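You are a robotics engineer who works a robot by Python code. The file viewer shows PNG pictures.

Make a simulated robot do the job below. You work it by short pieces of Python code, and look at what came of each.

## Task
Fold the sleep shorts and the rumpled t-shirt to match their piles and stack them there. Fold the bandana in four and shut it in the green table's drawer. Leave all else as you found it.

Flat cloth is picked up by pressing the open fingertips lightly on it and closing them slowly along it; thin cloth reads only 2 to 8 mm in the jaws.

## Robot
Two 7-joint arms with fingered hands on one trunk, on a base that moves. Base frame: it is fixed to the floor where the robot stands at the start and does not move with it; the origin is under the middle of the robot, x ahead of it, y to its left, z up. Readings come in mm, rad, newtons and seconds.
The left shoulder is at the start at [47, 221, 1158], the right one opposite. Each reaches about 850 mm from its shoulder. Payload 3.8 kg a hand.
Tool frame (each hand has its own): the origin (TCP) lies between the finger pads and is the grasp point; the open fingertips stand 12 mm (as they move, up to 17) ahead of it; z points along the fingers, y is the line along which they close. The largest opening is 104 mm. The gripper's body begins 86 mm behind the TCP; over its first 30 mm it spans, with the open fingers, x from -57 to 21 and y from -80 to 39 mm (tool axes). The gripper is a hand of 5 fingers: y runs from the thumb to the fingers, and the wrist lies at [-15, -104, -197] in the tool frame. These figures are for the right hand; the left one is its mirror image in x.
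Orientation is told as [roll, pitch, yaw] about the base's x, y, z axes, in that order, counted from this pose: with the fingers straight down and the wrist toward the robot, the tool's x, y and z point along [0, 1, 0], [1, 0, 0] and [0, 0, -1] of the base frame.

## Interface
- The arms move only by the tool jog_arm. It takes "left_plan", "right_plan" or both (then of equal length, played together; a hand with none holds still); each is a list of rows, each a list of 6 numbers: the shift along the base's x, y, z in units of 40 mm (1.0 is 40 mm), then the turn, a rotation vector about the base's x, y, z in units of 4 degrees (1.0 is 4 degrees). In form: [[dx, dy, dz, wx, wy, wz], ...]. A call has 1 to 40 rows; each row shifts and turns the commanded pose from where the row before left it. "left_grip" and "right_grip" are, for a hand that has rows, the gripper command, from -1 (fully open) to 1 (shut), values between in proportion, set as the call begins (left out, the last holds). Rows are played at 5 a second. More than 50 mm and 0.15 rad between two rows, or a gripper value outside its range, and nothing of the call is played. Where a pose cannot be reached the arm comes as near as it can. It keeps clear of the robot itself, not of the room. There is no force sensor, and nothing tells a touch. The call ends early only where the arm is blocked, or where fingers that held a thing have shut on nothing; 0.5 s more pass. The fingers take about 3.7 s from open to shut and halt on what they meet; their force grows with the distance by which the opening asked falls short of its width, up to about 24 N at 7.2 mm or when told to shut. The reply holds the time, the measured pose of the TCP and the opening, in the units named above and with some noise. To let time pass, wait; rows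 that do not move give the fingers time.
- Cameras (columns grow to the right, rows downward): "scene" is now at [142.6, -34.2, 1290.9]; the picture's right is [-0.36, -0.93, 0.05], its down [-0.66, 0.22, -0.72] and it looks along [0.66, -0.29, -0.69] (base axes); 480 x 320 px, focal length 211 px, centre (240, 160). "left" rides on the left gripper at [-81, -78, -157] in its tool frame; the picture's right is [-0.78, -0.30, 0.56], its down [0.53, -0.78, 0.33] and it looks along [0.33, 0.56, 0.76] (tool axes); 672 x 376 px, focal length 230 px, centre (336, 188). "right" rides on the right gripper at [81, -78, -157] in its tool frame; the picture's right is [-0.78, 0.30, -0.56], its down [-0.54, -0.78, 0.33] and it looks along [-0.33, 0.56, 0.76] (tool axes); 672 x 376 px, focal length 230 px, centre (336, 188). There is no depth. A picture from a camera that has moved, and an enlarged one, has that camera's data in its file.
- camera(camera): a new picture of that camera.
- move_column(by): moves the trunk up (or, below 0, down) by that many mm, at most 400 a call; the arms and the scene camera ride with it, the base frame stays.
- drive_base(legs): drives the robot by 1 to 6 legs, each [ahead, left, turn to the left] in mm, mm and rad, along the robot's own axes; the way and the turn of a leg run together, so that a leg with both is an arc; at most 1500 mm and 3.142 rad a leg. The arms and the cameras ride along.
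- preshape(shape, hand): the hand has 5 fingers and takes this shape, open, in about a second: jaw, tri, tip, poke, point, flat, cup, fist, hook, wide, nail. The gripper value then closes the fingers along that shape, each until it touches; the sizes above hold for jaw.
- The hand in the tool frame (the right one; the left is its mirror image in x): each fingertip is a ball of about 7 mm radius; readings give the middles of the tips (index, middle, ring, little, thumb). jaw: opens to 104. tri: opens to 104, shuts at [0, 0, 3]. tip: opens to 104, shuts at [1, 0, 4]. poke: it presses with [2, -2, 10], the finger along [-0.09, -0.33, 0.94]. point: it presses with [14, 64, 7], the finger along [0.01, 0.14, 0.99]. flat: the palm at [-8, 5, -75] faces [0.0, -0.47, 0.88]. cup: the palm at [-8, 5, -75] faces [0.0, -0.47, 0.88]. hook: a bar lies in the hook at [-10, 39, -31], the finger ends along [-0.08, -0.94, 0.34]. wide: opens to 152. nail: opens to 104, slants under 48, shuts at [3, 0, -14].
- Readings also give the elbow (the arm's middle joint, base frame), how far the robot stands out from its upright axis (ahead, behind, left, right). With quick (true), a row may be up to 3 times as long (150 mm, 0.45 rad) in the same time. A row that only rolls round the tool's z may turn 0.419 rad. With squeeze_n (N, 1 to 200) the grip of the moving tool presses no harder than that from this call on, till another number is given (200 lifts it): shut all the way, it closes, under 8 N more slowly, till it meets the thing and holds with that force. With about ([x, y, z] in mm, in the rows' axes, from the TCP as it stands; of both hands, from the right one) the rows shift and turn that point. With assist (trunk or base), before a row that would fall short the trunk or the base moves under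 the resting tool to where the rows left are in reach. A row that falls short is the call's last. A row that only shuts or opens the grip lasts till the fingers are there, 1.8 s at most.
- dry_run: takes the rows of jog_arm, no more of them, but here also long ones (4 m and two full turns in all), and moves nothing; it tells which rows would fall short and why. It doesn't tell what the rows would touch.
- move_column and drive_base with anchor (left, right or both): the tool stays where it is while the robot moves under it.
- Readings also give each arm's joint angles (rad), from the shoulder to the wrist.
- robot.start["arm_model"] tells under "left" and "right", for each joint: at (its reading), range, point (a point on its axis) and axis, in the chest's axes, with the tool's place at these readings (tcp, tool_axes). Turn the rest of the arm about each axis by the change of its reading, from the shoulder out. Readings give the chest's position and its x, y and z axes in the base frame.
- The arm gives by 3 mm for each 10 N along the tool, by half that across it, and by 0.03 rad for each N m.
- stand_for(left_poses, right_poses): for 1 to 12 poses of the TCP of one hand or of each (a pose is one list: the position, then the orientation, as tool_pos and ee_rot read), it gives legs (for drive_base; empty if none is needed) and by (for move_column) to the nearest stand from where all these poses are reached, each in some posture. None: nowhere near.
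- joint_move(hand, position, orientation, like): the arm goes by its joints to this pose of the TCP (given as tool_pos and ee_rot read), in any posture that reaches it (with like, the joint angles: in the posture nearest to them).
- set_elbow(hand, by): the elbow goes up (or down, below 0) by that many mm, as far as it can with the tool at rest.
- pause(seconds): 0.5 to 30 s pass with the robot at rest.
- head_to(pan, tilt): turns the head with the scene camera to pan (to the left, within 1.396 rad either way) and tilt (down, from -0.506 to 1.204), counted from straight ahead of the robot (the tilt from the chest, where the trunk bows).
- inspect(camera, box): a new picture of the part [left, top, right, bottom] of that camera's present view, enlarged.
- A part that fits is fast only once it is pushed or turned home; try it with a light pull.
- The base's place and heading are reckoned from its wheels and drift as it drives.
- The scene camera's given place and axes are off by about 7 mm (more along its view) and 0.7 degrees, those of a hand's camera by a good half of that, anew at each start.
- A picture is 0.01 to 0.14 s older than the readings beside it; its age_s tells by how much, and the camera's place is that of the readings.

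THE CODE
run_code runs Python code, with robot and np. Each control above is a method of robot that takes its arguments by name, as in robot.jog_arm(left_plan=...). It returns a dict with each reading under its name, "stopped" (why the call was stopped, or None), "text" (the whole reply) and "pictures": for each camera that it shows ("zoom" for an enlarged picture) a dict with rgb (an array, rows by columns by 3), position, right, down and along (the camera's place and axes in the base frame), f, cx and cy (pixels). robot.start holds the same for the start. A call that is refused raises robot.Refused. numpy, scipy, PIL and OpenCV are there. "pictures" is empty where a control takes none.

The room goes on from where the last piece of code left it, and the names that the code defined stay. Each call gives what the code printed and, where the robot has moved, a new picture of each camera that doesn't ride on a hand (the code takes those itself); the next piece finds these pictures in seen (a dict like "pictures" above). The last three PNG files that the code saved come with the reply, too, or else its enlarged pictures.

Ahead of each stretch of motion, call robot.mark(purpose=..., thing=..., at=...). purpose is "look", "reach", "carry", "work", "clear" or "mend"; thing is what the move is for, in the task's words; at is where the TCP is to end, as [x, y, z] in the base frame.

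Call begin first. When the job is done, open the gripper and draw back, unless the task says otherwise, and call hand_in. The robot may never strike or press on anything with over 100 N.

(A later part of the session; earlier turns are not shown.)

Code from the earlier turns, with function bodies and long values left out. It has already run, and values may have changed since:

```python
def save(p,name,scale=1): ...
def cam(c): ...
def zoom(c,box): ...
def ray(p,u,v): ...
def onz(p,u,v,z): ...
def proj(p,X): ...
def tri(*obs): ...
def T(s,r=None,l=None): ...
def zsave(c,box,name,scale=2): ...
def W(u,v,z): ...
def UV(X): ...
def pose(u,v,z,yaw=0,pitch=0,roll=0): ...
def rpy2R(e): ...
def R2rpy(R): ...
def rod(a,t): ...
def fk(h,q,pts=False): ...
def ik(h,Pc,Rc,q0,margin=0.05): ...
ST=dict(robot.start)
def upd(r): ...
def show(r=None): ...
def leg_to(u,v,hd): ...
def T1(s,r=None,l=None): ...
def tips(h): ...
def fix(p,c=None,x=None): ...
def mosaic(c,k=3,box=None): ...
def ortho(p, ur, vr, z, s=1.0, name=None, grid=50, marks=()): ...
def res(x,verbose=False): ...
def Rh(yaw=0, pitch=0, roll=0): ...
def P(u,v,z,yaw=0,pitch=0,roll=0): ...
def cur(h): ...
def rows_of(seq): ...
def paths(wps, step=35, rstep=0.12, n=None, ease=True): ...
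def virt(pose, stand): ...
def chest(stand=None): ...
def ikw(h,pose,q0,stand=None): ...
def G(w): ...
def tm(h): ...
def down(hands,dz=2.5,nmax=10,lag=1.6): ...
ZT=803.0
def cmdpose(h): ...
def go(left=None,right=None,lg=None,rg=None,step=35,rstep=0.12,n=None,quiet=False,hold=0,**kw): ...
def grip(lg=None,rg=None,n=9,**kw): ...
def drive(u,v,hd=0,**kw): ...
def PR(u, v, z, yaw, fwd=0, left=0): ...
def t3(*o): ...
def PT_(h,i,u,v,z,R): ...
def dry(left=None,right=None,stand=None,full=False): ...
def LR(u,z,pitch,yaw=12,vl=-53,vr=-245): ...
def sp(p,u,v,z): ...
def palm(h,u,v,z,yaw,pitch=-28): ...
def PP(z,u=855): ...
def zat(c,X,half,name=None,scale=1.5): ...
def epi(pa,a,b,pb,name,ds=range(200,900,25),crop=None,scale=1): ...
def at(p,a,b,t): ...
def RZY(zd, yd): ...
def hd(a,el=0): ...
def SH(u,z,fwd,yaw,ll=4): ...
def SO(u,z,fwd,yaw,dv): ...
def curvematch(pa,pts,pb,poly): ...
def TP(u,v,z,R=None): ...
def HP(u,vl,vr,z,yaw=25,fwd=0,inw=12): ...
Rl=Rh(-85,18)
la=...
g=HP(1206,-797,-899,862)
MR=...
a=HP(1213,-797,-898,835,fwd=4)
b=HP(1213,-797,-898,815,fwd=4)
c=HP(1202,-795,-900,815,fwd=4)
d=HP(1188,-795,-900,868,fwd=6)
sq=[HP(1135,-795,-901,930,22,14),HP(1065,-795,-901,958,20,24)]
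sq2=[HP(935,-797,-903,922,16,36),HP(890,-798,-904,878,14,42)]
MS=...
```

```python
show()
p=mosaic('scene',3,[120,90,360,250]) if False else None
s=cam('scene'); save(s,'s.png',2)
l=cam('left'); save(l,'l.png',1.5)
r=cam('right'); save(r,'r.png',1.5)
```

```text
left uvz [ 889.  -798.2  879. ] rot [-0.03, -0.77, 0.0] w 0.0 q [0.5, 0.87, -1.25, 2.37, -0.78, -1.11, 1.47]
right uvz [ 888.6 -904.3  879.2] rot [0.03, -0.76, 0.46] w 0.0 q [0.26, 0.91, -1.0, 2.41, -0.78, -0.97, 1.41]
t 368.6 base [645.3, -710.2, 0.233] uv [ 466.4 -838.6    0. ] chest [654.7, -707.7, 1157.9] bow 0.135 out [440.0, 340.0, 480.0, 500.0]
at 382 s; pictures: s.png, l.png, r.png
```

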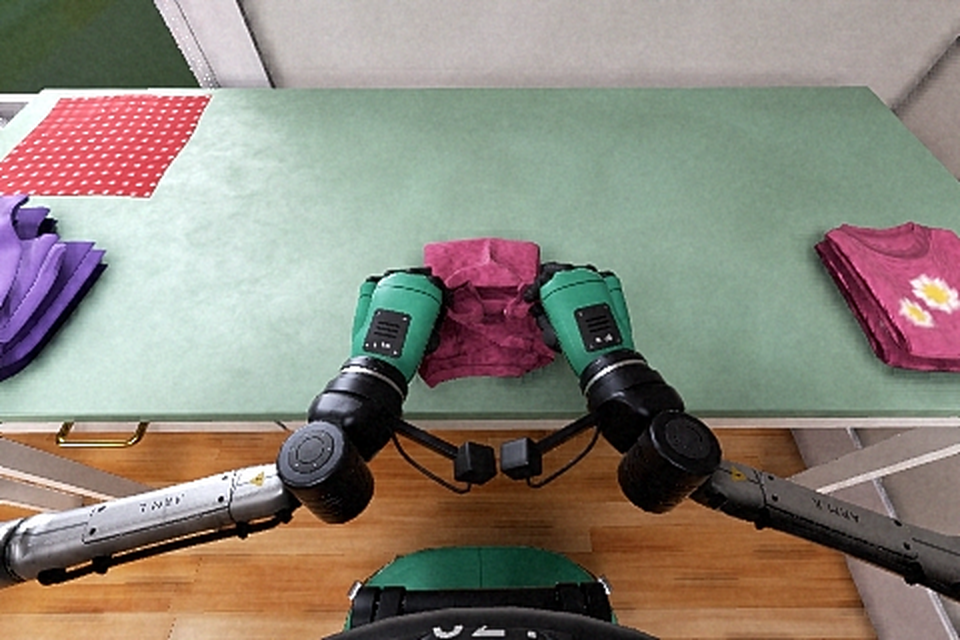

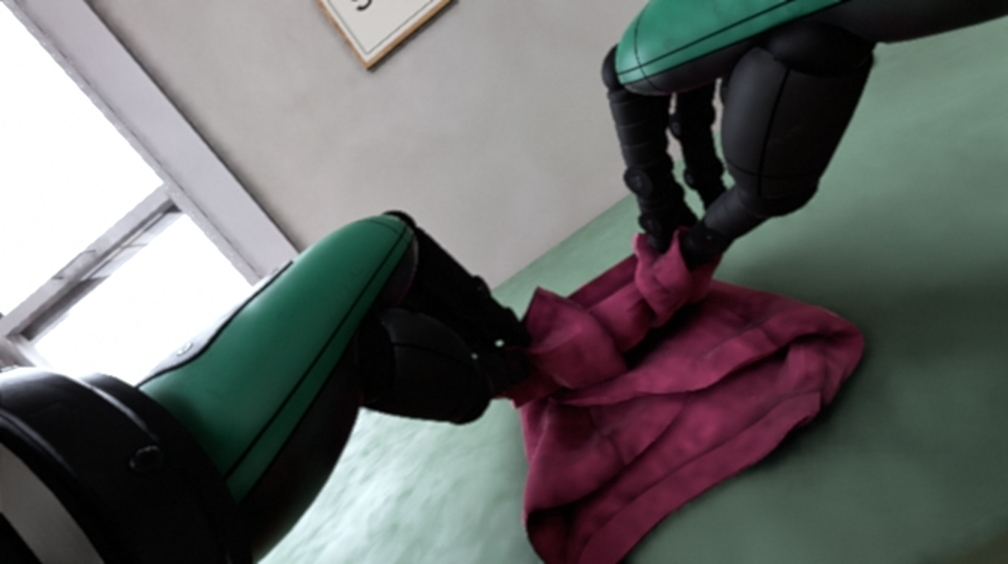

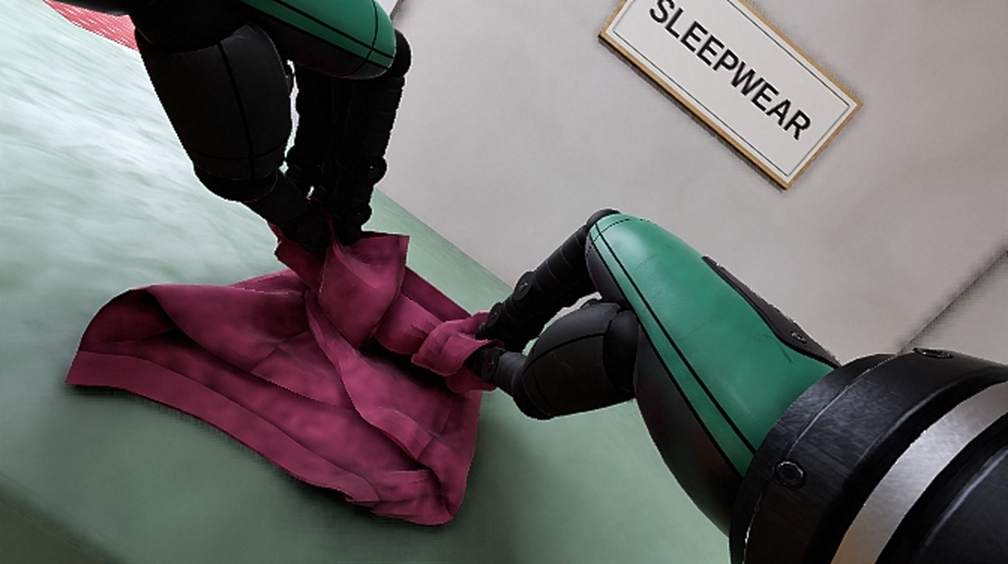

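```python
z=zat('scene',W(930,-850,830),48,'s.png',2.2)
ortho(z,(780,1100),(-1000,-700),818,0.4,'o.png')
zr=zat('right',W(900,-830,860),120,'r.png',1.6)
```

```text
at 386 s; pictures: s.png, o.png, r.png
```

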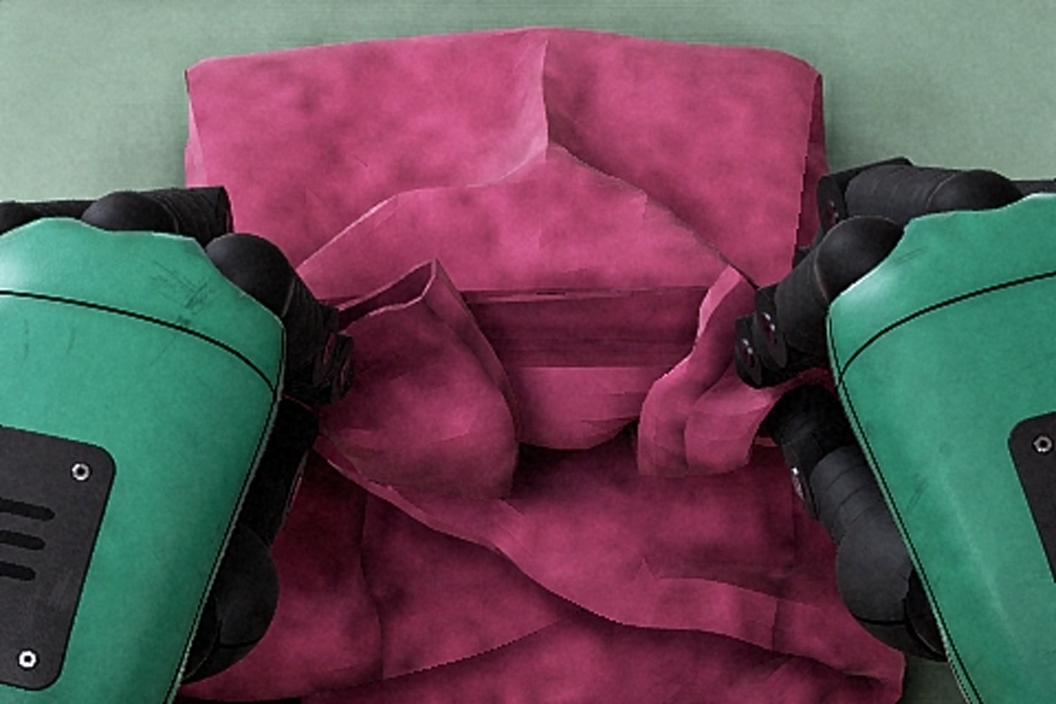

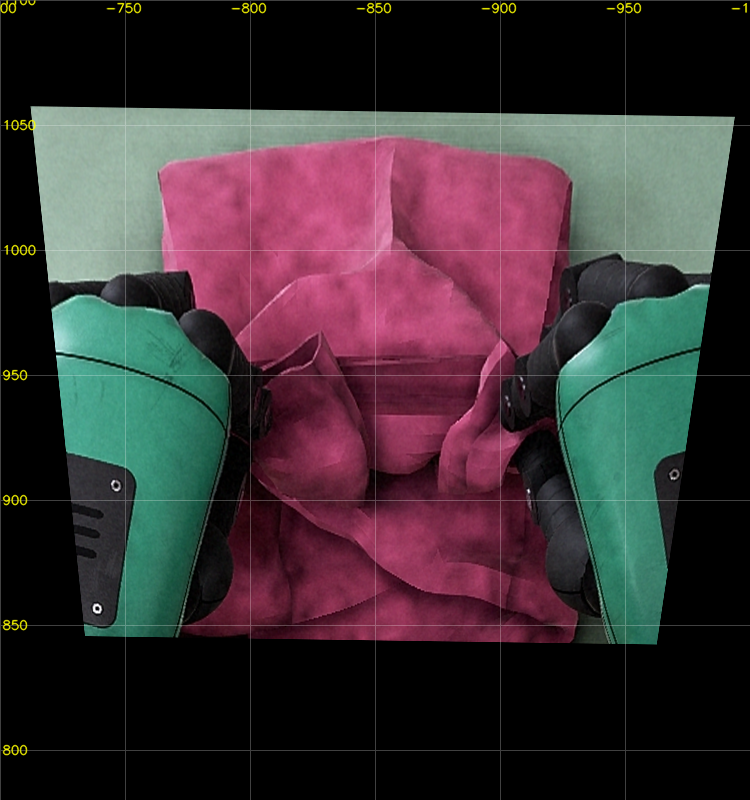

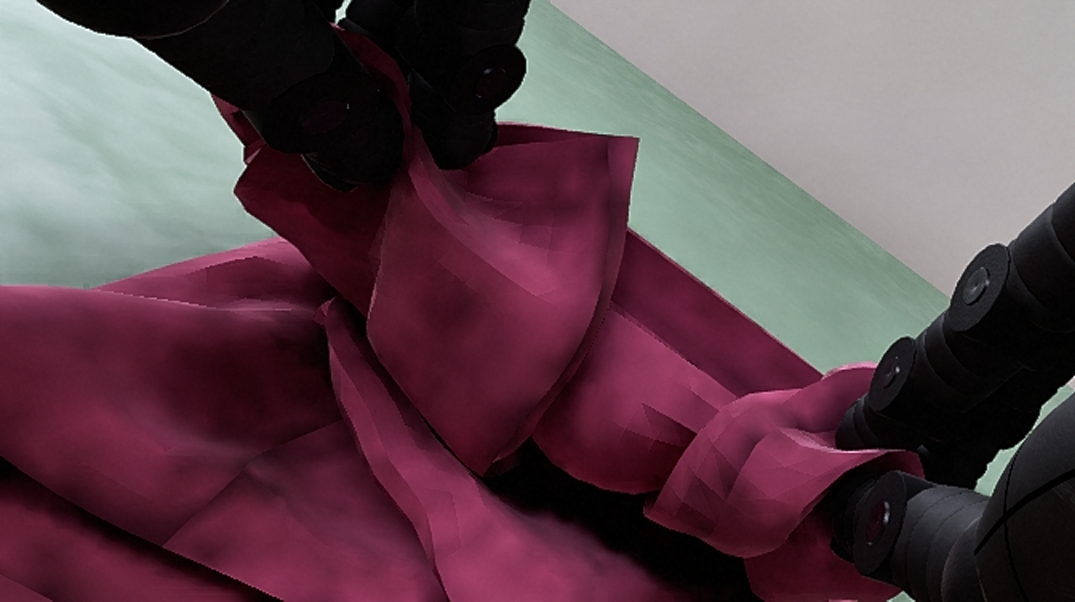

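```python
a=HP(876,-798,-904,862,yaw=15,fwd=38); b=HP(868,-798,-904,842,yaw=16,fwd=32)
if dry([a[0],b[0]],[a[1],b[1]]):
    robot.mark(purpose='work',thing='t-shirt',at=list(b[1][0]))
    go([a[0],b[0]],[a[1],b[1]],step=10)
    print(tm('left'));print(tm('right'))
    z=zat('scene',W(930,-850,830),56,'s.png',2.2)
    ortho(z,(780,1100),(-1000,-700),818,0.4,'o.png')
    zr=zat('right',W(880,-830,840),150,'r.png',1.6)
```

```text
every row is in reach
left uvz [ 867.2 -797.7  842.9] rot [-0.05, -0.6, -0.03] w 0.0 q [0.49, 0.91, -1.25, 2.39, -0.59, -1.08, 1.41]
right uvz [ 867.  -904.6  842.5] rot [0.06, -0.6, 0.49] w 0.0 q [0.25, 0.95, -1.01, 2.41, -0.59, -0.94, 1.35]
t 387.8 base [645.3, -710.2, 0.233] uv [ 466.4 -838.6    0. ] chest [654.7, -707.8, 1157.9] bow 0.135 out [430.0, 340.0, 490.0, 510.0]
[array([ 870.1, -804.6,  841.1]), array([ 874.7, -786.1,  839.3]), array([ 875.4, -771.4,  841.7]), array([ 873.7, -755.3,  853.3]), array([ 861.6, -795. ,  835.2])]
[array([ 868.8, -897.4,  840.4]), array([ 876.2, -912.7,  840.2]), array([ 875.9, -930.9,  840.3]), array([ 874.2, -947. ,  851.6]), array([ 859.6, -905. ,  833.5])]
at 388 s; pictures: scene, s.png, o.png, r.png
```

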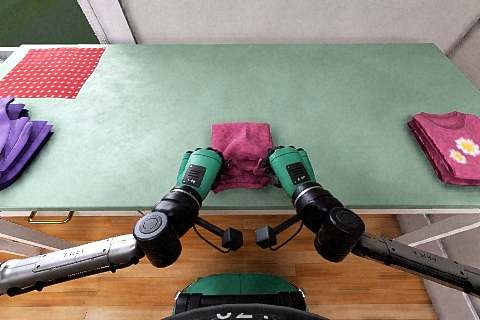

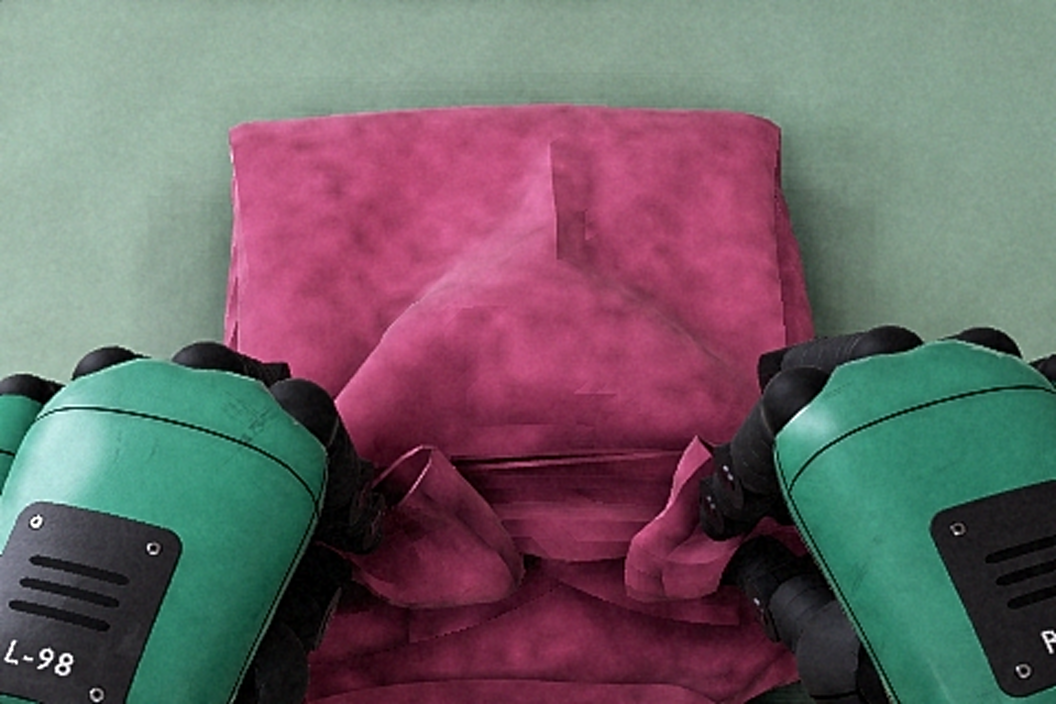

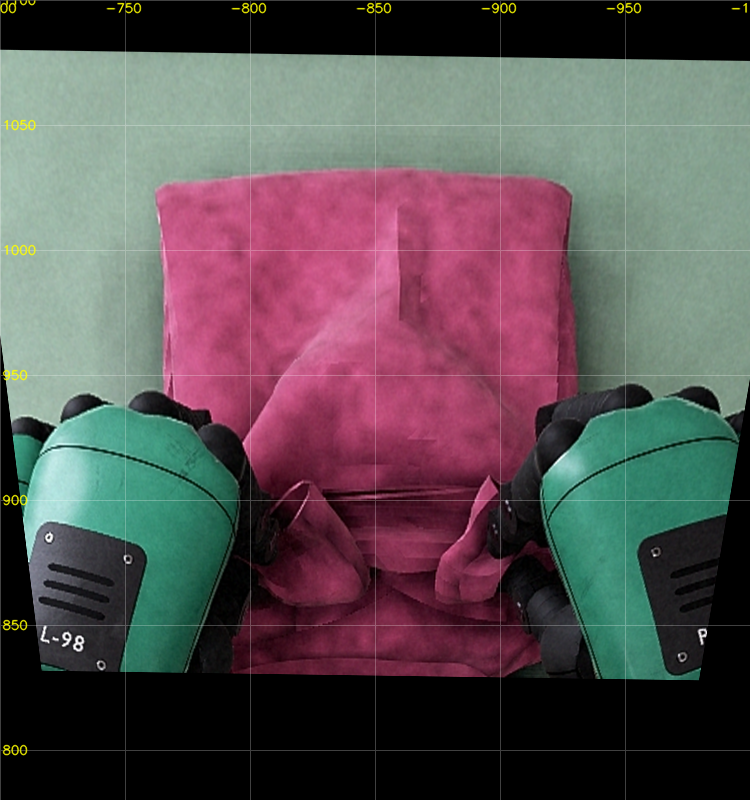

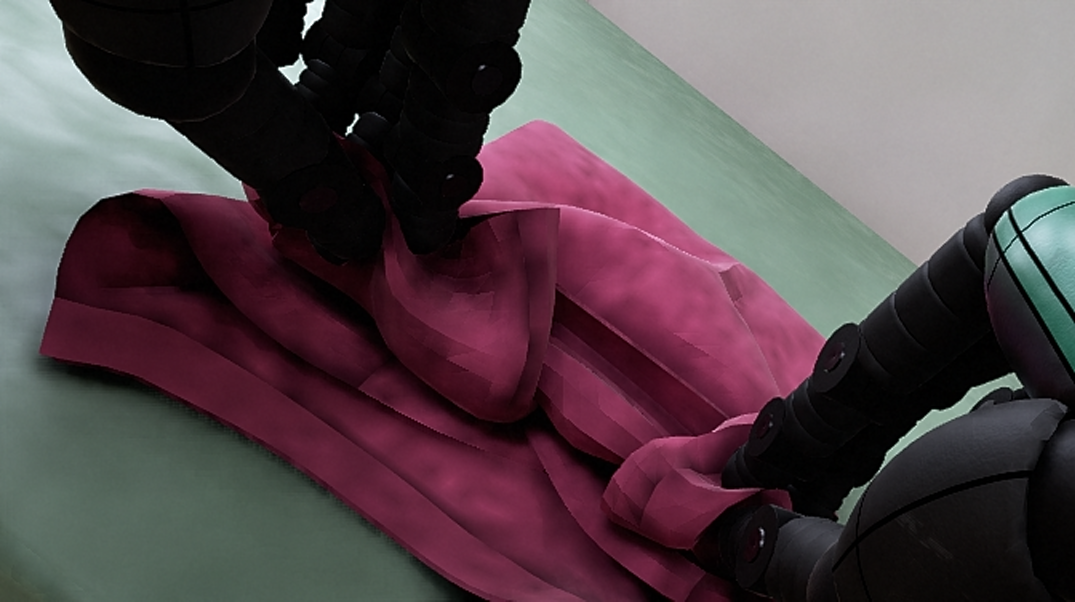

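```python
a=HP(869,-798,-904,850,yaw=16,fwd=28); b=HP(885,-790,-912,890,yaw=18,fwd=20); c=HP(950,-770,-932,935,yaw=22,fwd=8)
if dry([a[0],b[0],c[0]],[a[1],b[1],c[1]]):
    robot.mark(purpose='clear',thing='t-shirt',at=list(c[1][0]))
    go([a[0]],[a[1]],lg=G(36),rg=G(36),n=5,hold=2,quiet=True)
    go([b[0],c[0]],[b[1],c[1]],step=18)
    z=zat('scene',W(920,-850,830),60,'s.png',2.2)
    zl=zat('left',W(880,-850,825),130,'l.png',1.6)
    zr=zat('right',W(880,-850,825),130,'r.png',1.6)
```

```text
every row is in reach
left uvz [ 949.2 -770.   935.9] rot [-0.15, -0.21, -0.14] w 36.6 q [1.0, 0.94, -0.99, 2.23, 0.72, -1.09, 0.87]
right uvz [ 949.1 -932.   936.1] rot [0.15, -0.21, 0.6] w 36.1 q [0.84, 0.96, -0.81, 2.25, 0.76, -1.09, 0.76]
t 391.8 base [645.3, -710.2, 0.233] uv [ 466.4 -838.6    0. ] chest [654.5, -708.0, 1158.6] bow 0.134 out [540.0, 340.0, 510.0, 520.0]
at 392 s; pictures: scene, s.png, l.png, r.png
```

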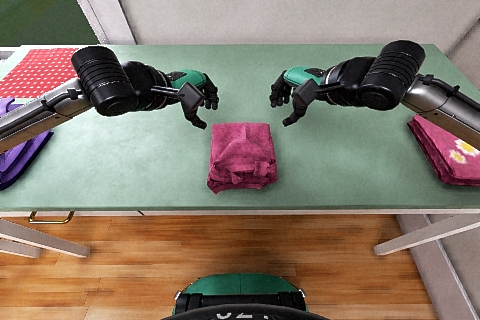

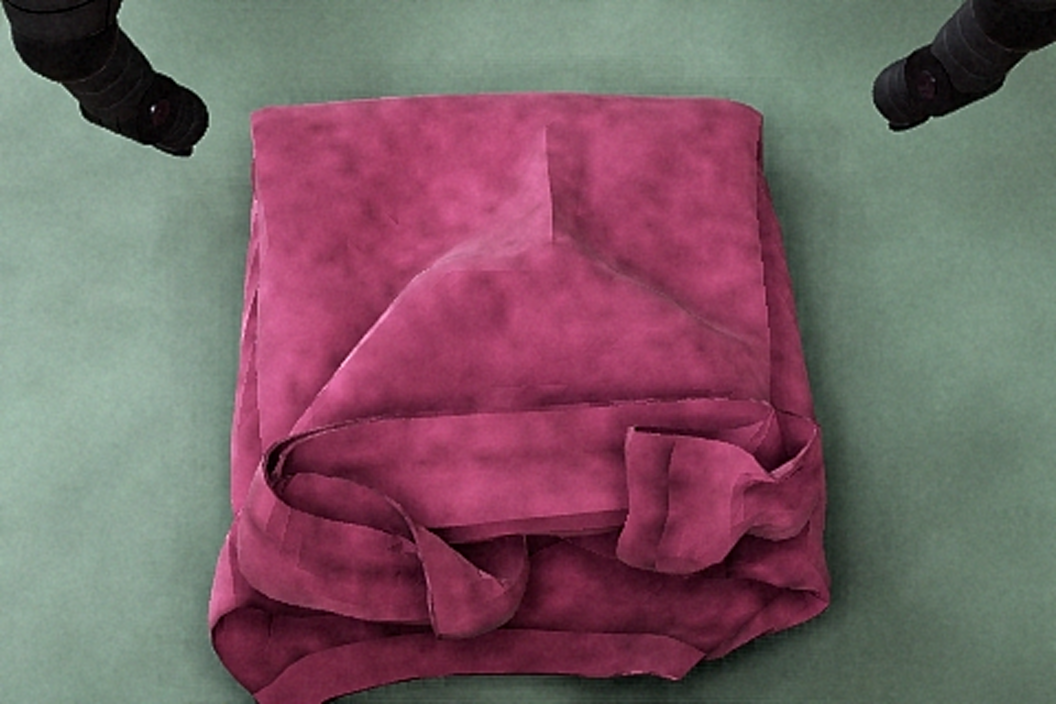

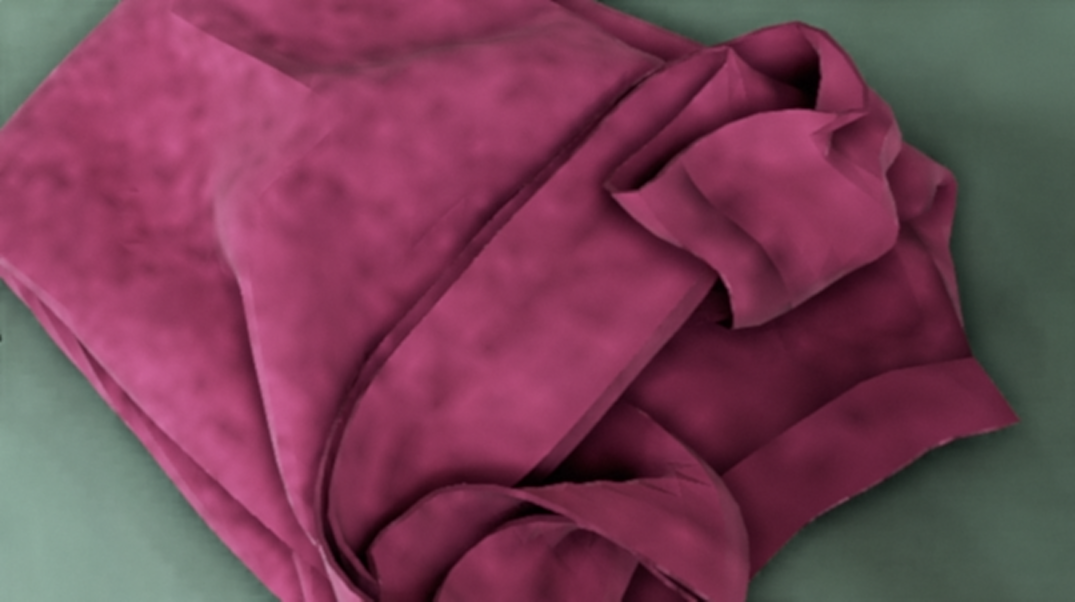

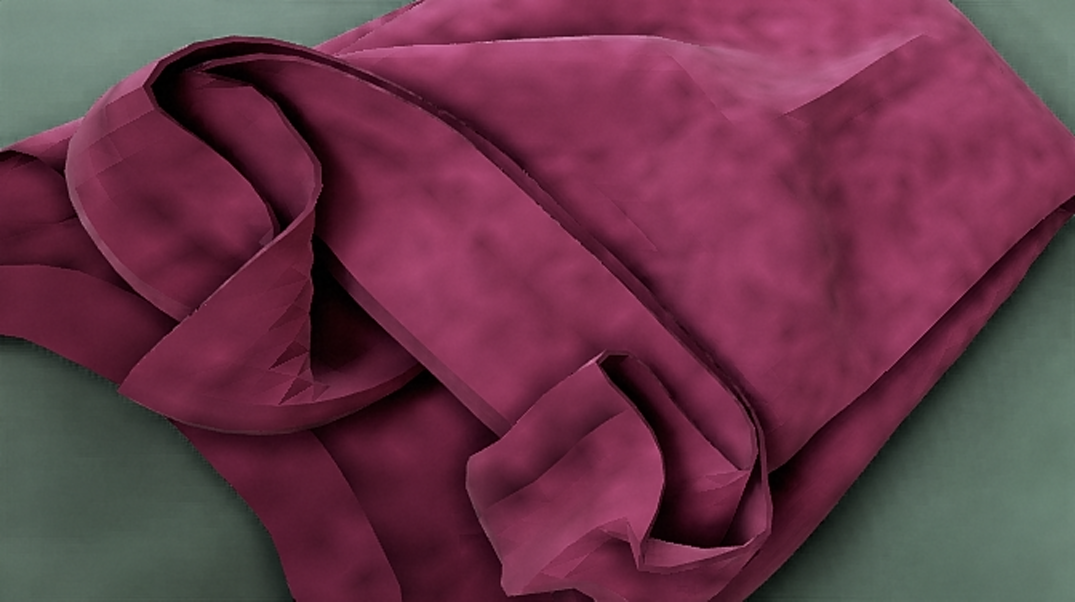

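```python
print('flap corner',t3((z,630,430),(zl,610,187),(zr,603,353)))
print('ridge tip',t3((z,547,126),(zl,170,13),(zr,925,35)))
print('ridge knee',t3((z,553,242),(zl,310,90),(zr,785,115)))
print('crease R',t3((z,772,404),(zl,727,48),(zr,752,470)))
print('left flap tip',t3((z,438,636),(zr,120,388)))
print('right flap low',t3((z,618,556),(zl,733,327),(zr,470,460)))
ortho(z,(780,1100),(-1000,-700),825,0.4,'o.png')
```

```text
flap corner (array([ 878.6, -874.2,  849.3]), array([ 8.5, 11. , 11.4]))
ridge tip (array([ 997.4, -855.6,  839. ]), array([7.3, 6.1, 2. ]))
ridge knee (array([ 940.3, -855.2,  852.9]), array([8.7, 7.4, 2.7]))
crease R (array([ 881.9, -912.9,  853.5]), array([10.5, 10.9,  9.8]))
left flap tip (array([ 823.1, -824.5,  842.2]), array([1.6, 2.4]))
right flap low (array([ 852.8, -870.5,  827. ]), array([9.3, 9.7, 4.9]))
at 392 s; pictures: o.png
```

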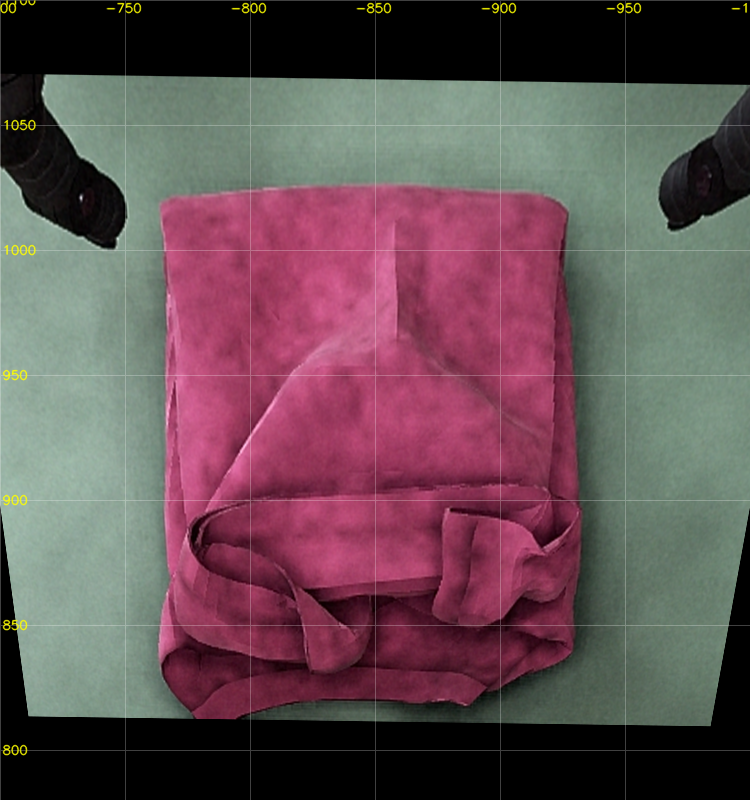

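```python
print('flap corner',t3((zl,610,187),(zr,603,353)))
print('ridge tip',t3((zl,170,13),(zr,925,35)))
print('ridge knee',t3((zl,310,90),(zr,785,115)))
print('crease R',t3((zl,727,48),(zr,752,470)))
print('right flap low',t3((zl,733,327),(zr,470,460)))
print('hem edge')
curvematch(zl,[(650,70),(570,145),(480,235),(400,325),(345,405),(320,480)],zr,[(160,62),(230,38),(300,47),(400,90),(500,160),(600,250),(700,345),(760,420)])
print('hem crease')
curvematch(zl,[(700,285),(640,355),(580,425)],zr,[(330,255),(400,320),(510,425)])
print(UV(zl['position']),UV(zr['position']),UV(z['position']))
```

```text
flap corner (array([ 878.7, -873.3,  846.9]), array([8.4, 8.2]))
ridge tip (array([ 998. , -854.6,  837.2]), array([2.3, 2.3]))
ridge knee (array([ 940.8, -854. ,  850.7]), array([0.9, 0.9]))
crease R (array([ 882. , -913.5,  848. ]), array([2.4, 2.3]))
right flap low (array([ 852.7, -869.5,  824. ]), array([1.4, 1.4]))
hem edge
[ 888.7 -898.9  852.2] [0. 0.]
[ 892.2 -878.8  842.9] [0. 0.]
[ 914.9 -873.2  763.3] [0.8 0.8]
[ 913.6 -836.9  762.9] [0. 0.]
[ 894.1 -803.3  819.7] [0. 0.]
[ 882.1 -786.1  840.4] [0. 0.]
hem crease
[ 860.1 -870.5  832.4] [1. 1.]
[ 860.3 -852.9  825.7] [0. 0.]
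[ 858.5 -831.9  831.9] [0. 0.]
[ 825.  -780.8 1078.7] [ 824.2 -919.8 1086.3] [ 607.7 -837.8 1265. ]
at 392 s; pictures: none, as the robot has not moved
```

```python
def camgap(pp):
    a=pp[0][0]+pp[0][1]@np.array([-81,-78,-157]);b=pp[1][0]+pp[1][1]@np.array([81,-78,-157]);return round(float(np.linalg.norm(a-b)))
print('ref',camgap(HP(890,-798,-904,878,yaw=14,fwd=42)))
def SW(u,z,vl=-800,vr=-908,yaw=16,fwd=-20,tipy=37,tipz=9):
    L,R=HP(0,0,0,0,yaw=yaw,fwd=fwd,inw=8)
    return (W(u,vl,z)-L[1]@np.array([11,tipy,tipz]),L[1]),(W(u,vr,z)-R[1]@np.array([-11,tipy,tipz]),R[1])
S=[SW(935,885),SW(915,842),SW(870,838),SW(825,838),SW(815,870)]
for s_ in S: print(UV(s_[0][0]),UV(s_[1][0]),camgap(s_))
dry([s_[0] for s_ in S],[s_[1] for s_ in S])
print(ST['left_fingertips'])
```

```text
ref 35
[ 901.8 -798.2  906.6] [ 901.8 -909.8  906.6] 47
[ 881.8 -798.2  863.6] [ 881.8 -909.8  863.6] 47
[ 836.8 -798.2  859.6] [ 836.8 -909.8  859.6] 47
[ 791.8 -798.2  859.6] [ 791.8 -909.8  859.6] 47
[ 781.8 -798.2  891.6] [ 781.8 -909.8  891.6] 47
every row is in reach
[[-6.3, 25.2, 4.1], [11.4, 25.3, 3.8], [27.0, 26.6, -0.1], [43.2, 27.4, -11.7], [0.3, -26.2, 3.2]]
at 392 s; pictures: scene
```

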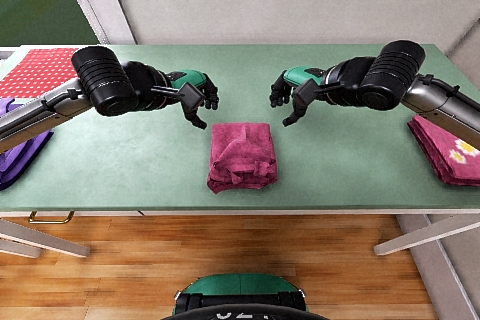

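```python
S=[SW(u,z,yaw=19,tipz=4) for u,z in((935,880),(916,843),(870,838),(825,838),(815,870))]
print([camgap(s_) for s_ in S])
robot.mark(purpose='reach',thing='t-shirt hem',at=list(S[1][1][0]))
go([s_[0] for s_ in S[:2]],[s_[1] for s_ in S[:2]],lg=G(60),rg=G(60),step=16)
print(tm('left'));print(tm('right'))
z=zat('scene',W(900,-850,830),70,'s.png',2.2)
zl=zat('left',W(890,-860,835),130,'l.png',1.6)
zr=zat('right',W(890,-840,835),130,'r.png',1.6)
```

```text
[60, 60, 60, 60, 60]
left uvz [ 880.2 -796.4  860.6] rot [-0.25, 0.28, -0.14] w 58.2 q [1.02, 0.77, -1.09, 2.08, 1.01, -1.35, 0.9]
right uvz [ 879.9 -911.3  860.8] rot [0.25, 0.28, 0.6] w 58.2 q [0.89, 0.82, -0.94, 2.11, 1.02, -1.39, 0.8]
t 394.1 base [645.3, -710.2, 0.233] uv [ 466.4 -838.6    0. ] chest [654.7, -707.5, 1158.1] bow 0.135 out [490.0, 340.0, 480.0, 490.0]
[array([ 909.9, -814.7,  848.2]), array([ 914.8, -799.6,  843.9]), array([ 922.1, -783.9,  843.9]), array([ 931.7, -769.8,  849.9]), array([ 845.6, -784.2,  867.6])]
[array([ 909.9, -892.9,  848.2]), array([ 915.3, -909. ,  843.9]), array([ 922.2, -923.6,  843.4]), array([ 932. , -938.9,  850.5]), array([ 844.1, -923.8,  868.1])]
at 394 s; pictures: scene, s.png, l.png, r.png
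```

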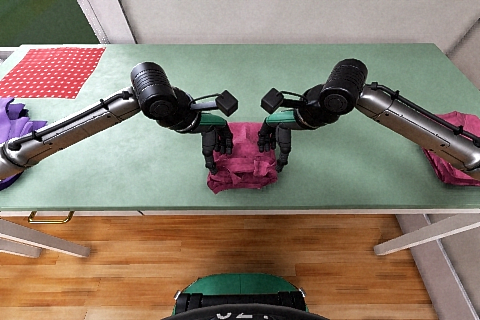

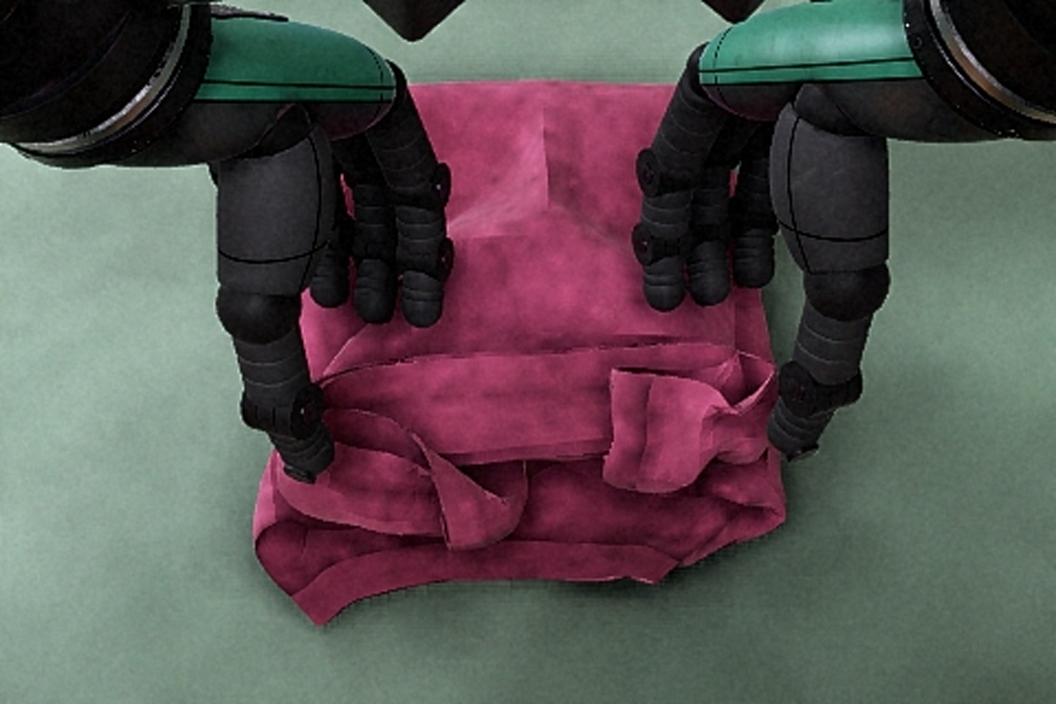

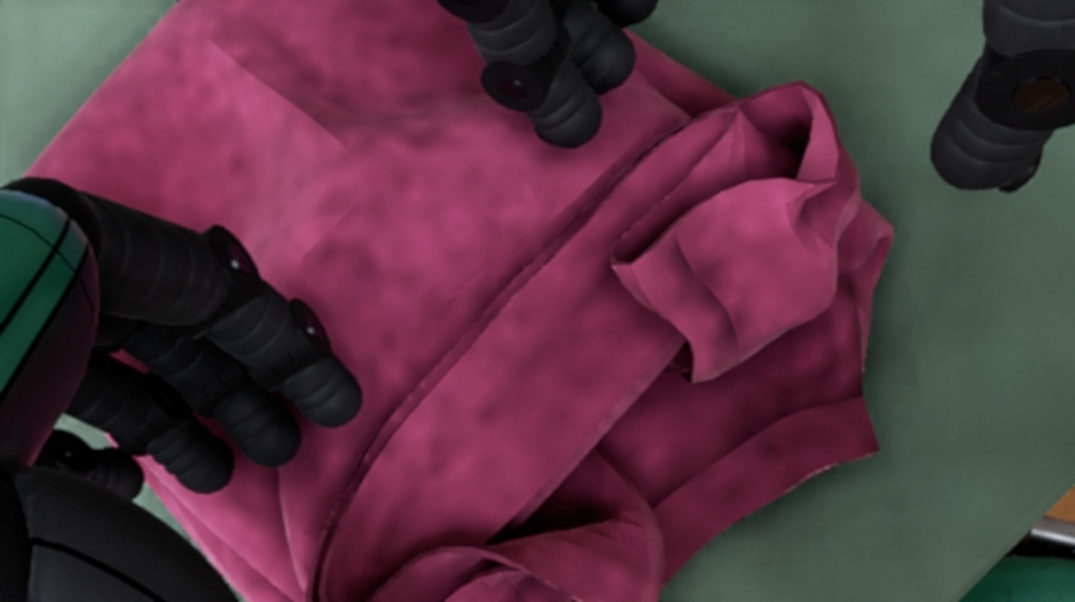

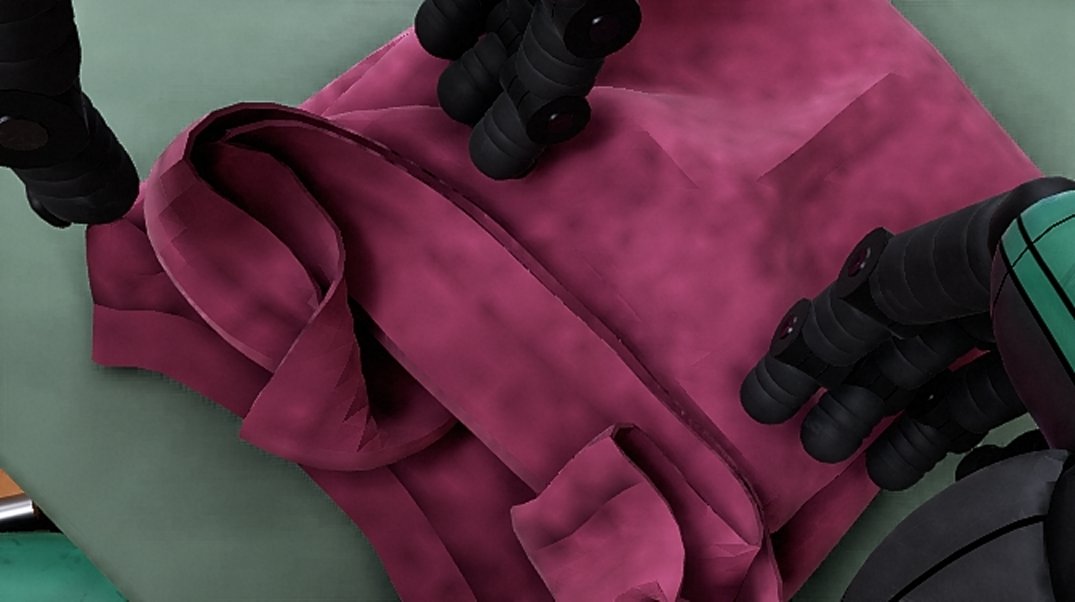

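```python
S=[SW(u,z,yaw=19,tipz=4) for u,z in((906,835),(885,833),(860,834))]
robot.mark(purpose='work',thing='t-shirt hem',at=list(S[-1][1][0]))
go([s_[0] for s_ in S],[s_[1] for s_ in S],step=9)
print(tm('left'));print(tm('right'))
z=zat('scene',W(900,-850,830),70,'s.png',2.2)
zl=zat('left',W(870,-860,835),130,'l.png',1.6)
zr=zat('right',W(870,-840,835),130,'r.png',1.6)
```

```text
left uvz [ 824.3 -797.   851.9] rot [-0.25, 0.28, -0.14] w 58.2 q [0.94, 0.84, -1.11, 2.27, 0.93, -1.36, 1.02]
right uvz [ 824.7 -911.1  851.3] rot [0.25, 0.28, 0.6] w 58.2 q [0.79, 0.91, -0.96, 2.3, 0.95, -1.37, 0.91]
t 396.1 base [645.3, -710.2, 0.233] uv [ 466.4 -838.6    0. ] chest [654.8, -707.5, 1158.1] bow 0.135 out [440.0, 340.0, 490.0, 510.0]
[array([ 853.9, -815.2,  839.5]), array([ 858.9, -800.2,  835.2]), array([ 866.2, -784.5,  835.2]), array([ 875.8, -770.4,  841.2]), array([ 789.7, -784.7,  858.9])]
[array([ 854.7, -892.8,  838.8]), array([ 860.1, -908.9,  834.5]), array([ 866.9, -923.4,  833.9]), array([ 876.8, -938.8,  841.1]), array([ 788.8, -923.6,  858.5])]
at 397 s; pictures: scene, s.png, l.png, r.png
```

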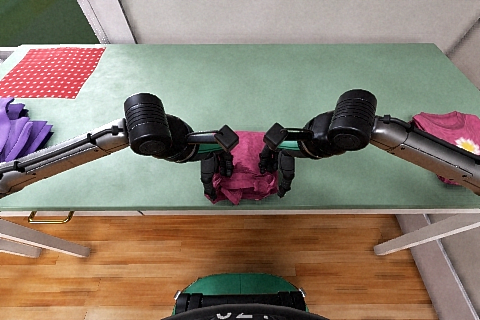

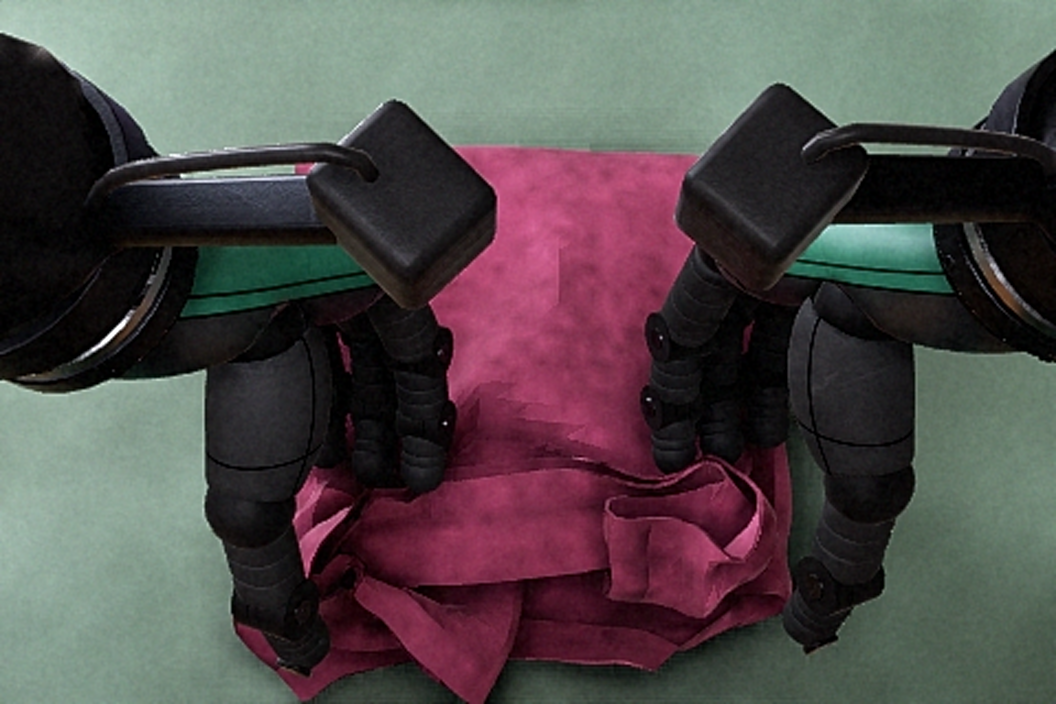

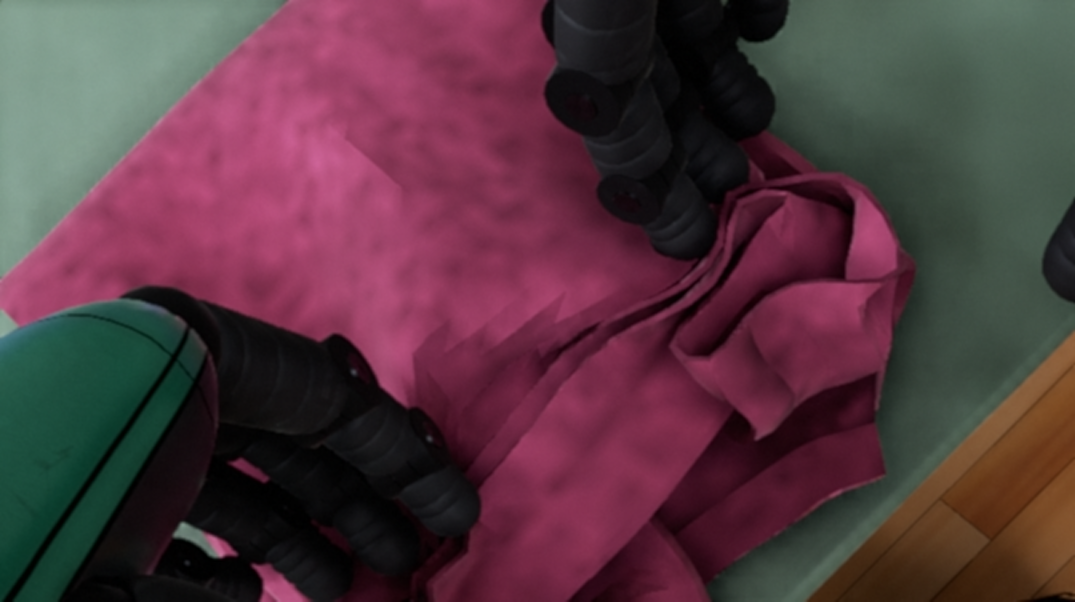

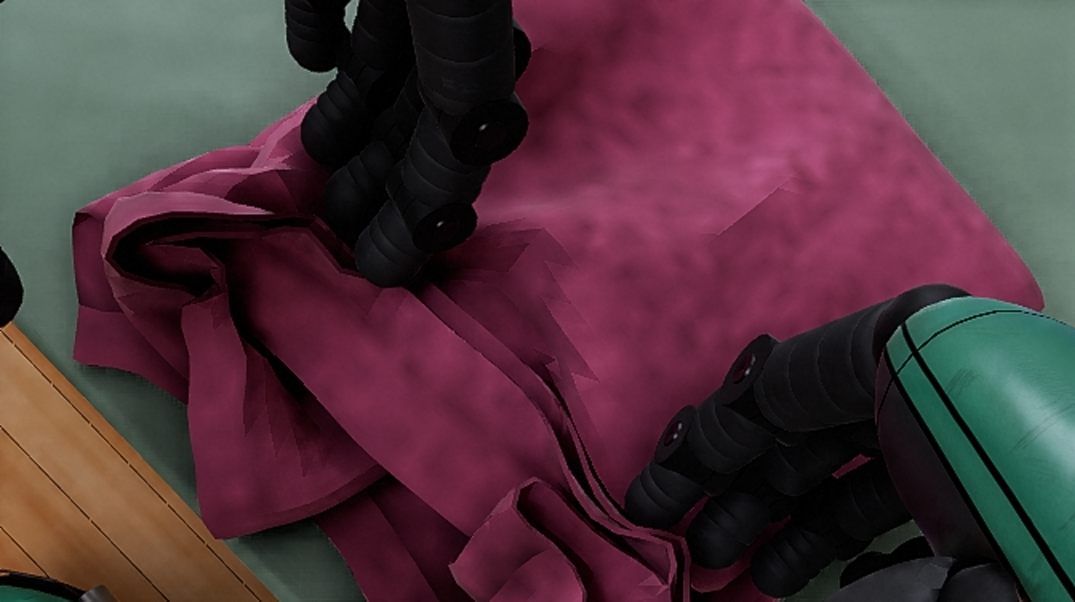

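```python
a=SW(862,868,yaw=19,tipz=4); c=HP(960,-780,-922,915,yaw=20,fwd=0)
robot.mark(purpose='reach',thing='t-shirt',at=list(c[1][0]))
go([a[0],c[0]],[a[1],c[1]],step=16)
z=zat('scene',W(900,-850,830),70,'s.png',2.2)
zl=zat('left',W(880,-850,825),150,'l.png',1.6)
zr=zat('right',W(880,-850,825),150,'r.png',1.6)
```

```text
left uvz [ 959.6 -780.1  915.7] rot [-0.19, -0.07, -0.12] w 58.2 q [1.05, 0.84, -1.03, 2.09, 0.84, -1.15, 0.85]
right uvz [ 959.1 -922.3  915.7] rot [0.2, -0.07, 0.58] w 58.2 q [0.92, 0.86, -0.86, 2.11, 0.86, -1.18, 0.74]
t 399.8 base [645.3, -710.2, 0.233] uv [ 466.4 -838.6    0. ] chest [654.6, -707.6, 1158.3] bow 0.135 out [560.0, 340.0, 500.0, 500.0]
at 400 s; pictures: scene, s.png, l.png, r.png
```

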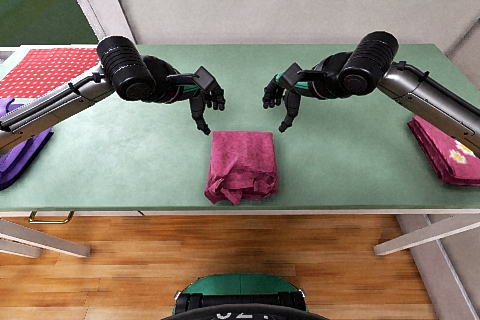

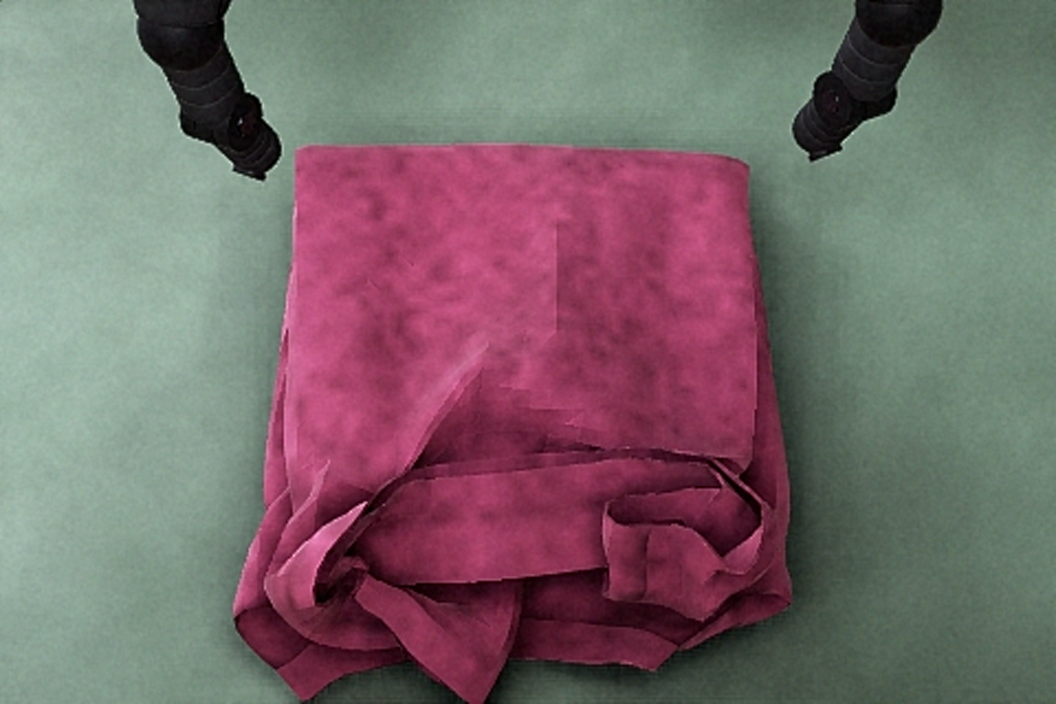

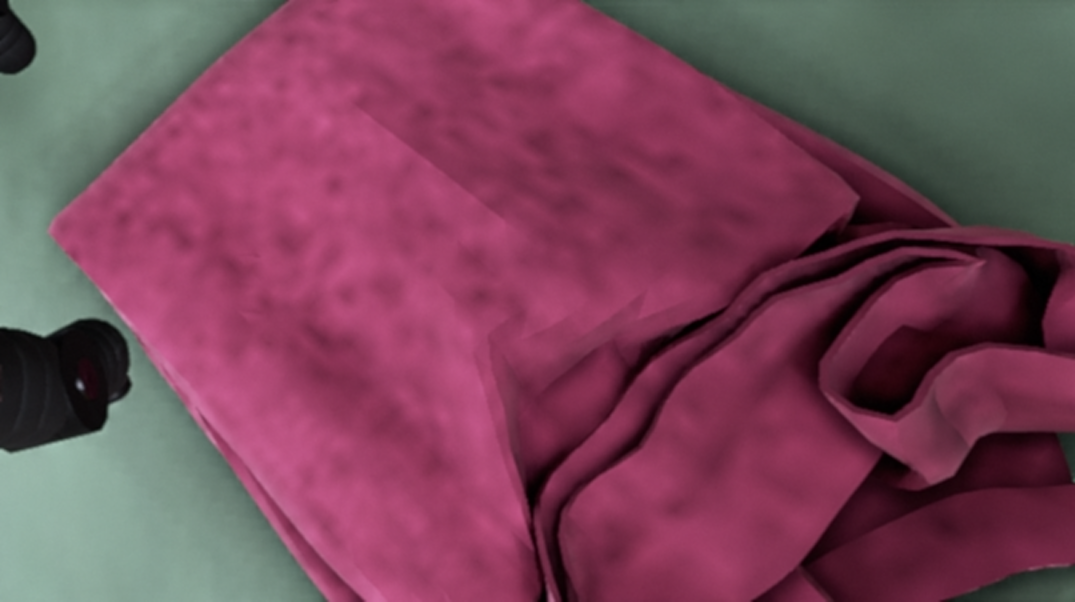

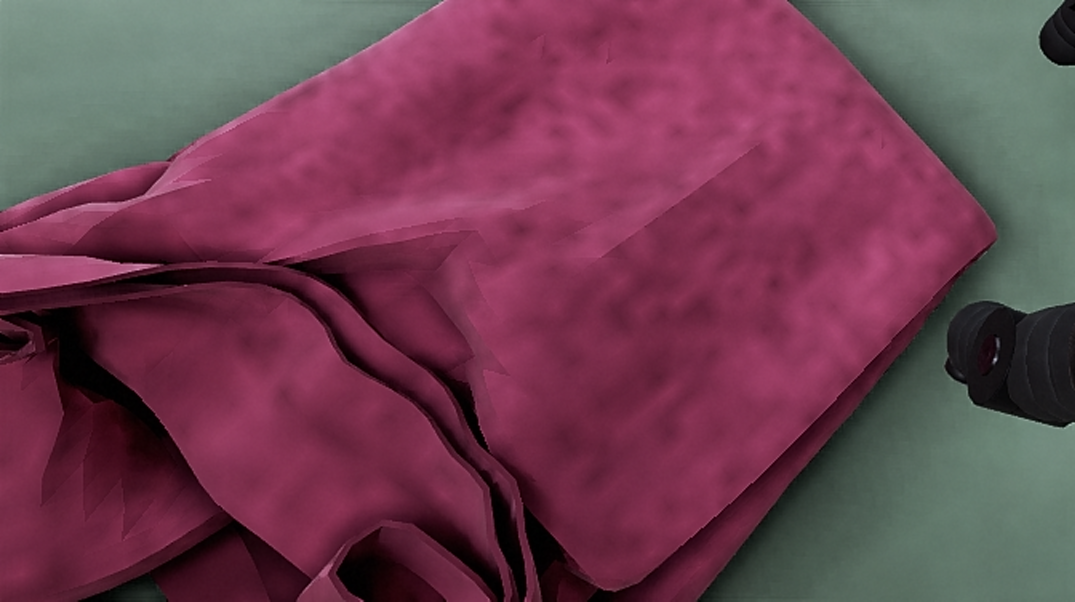

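```python
print(t3((z,296,147),(zl,52,228)), t3((z,750,165),(zr,997,240)))
ortho(z,(760,1100),(-1000,-700),825,0.4,'o.png')
K=[HP(984,-791,-899,850,yaw=20,fwd=-5,inw=8),HP(984,-791,-899,820,yaw=20,fwd=-5,inw=8),HP(975,-791,-899,870,yaw=20,fwd=5,inw=8),HP(950,-791,-899,950,yaw=20,fwd=18,inw=8),HP(935,-791,-899,1020,yaw=20,fwd=28,inw=8),HP(935,-791,-899,1065,yaw=20,fwd=32,inw=8)]
print([camgap(k) for k in K]);dry([k[0] for k in K],[k[1] for k in K])
```

```text
(array([ 981. , -768.9,  840.4]), array([3.3, 3.7])) (array([ 980. , -931.4,  829.2]), array([0.3, 0.4]))
[55, 55, 53, 49, 45, 44]
every row is in reach
at 400 s; pictures: scene, o.png
```

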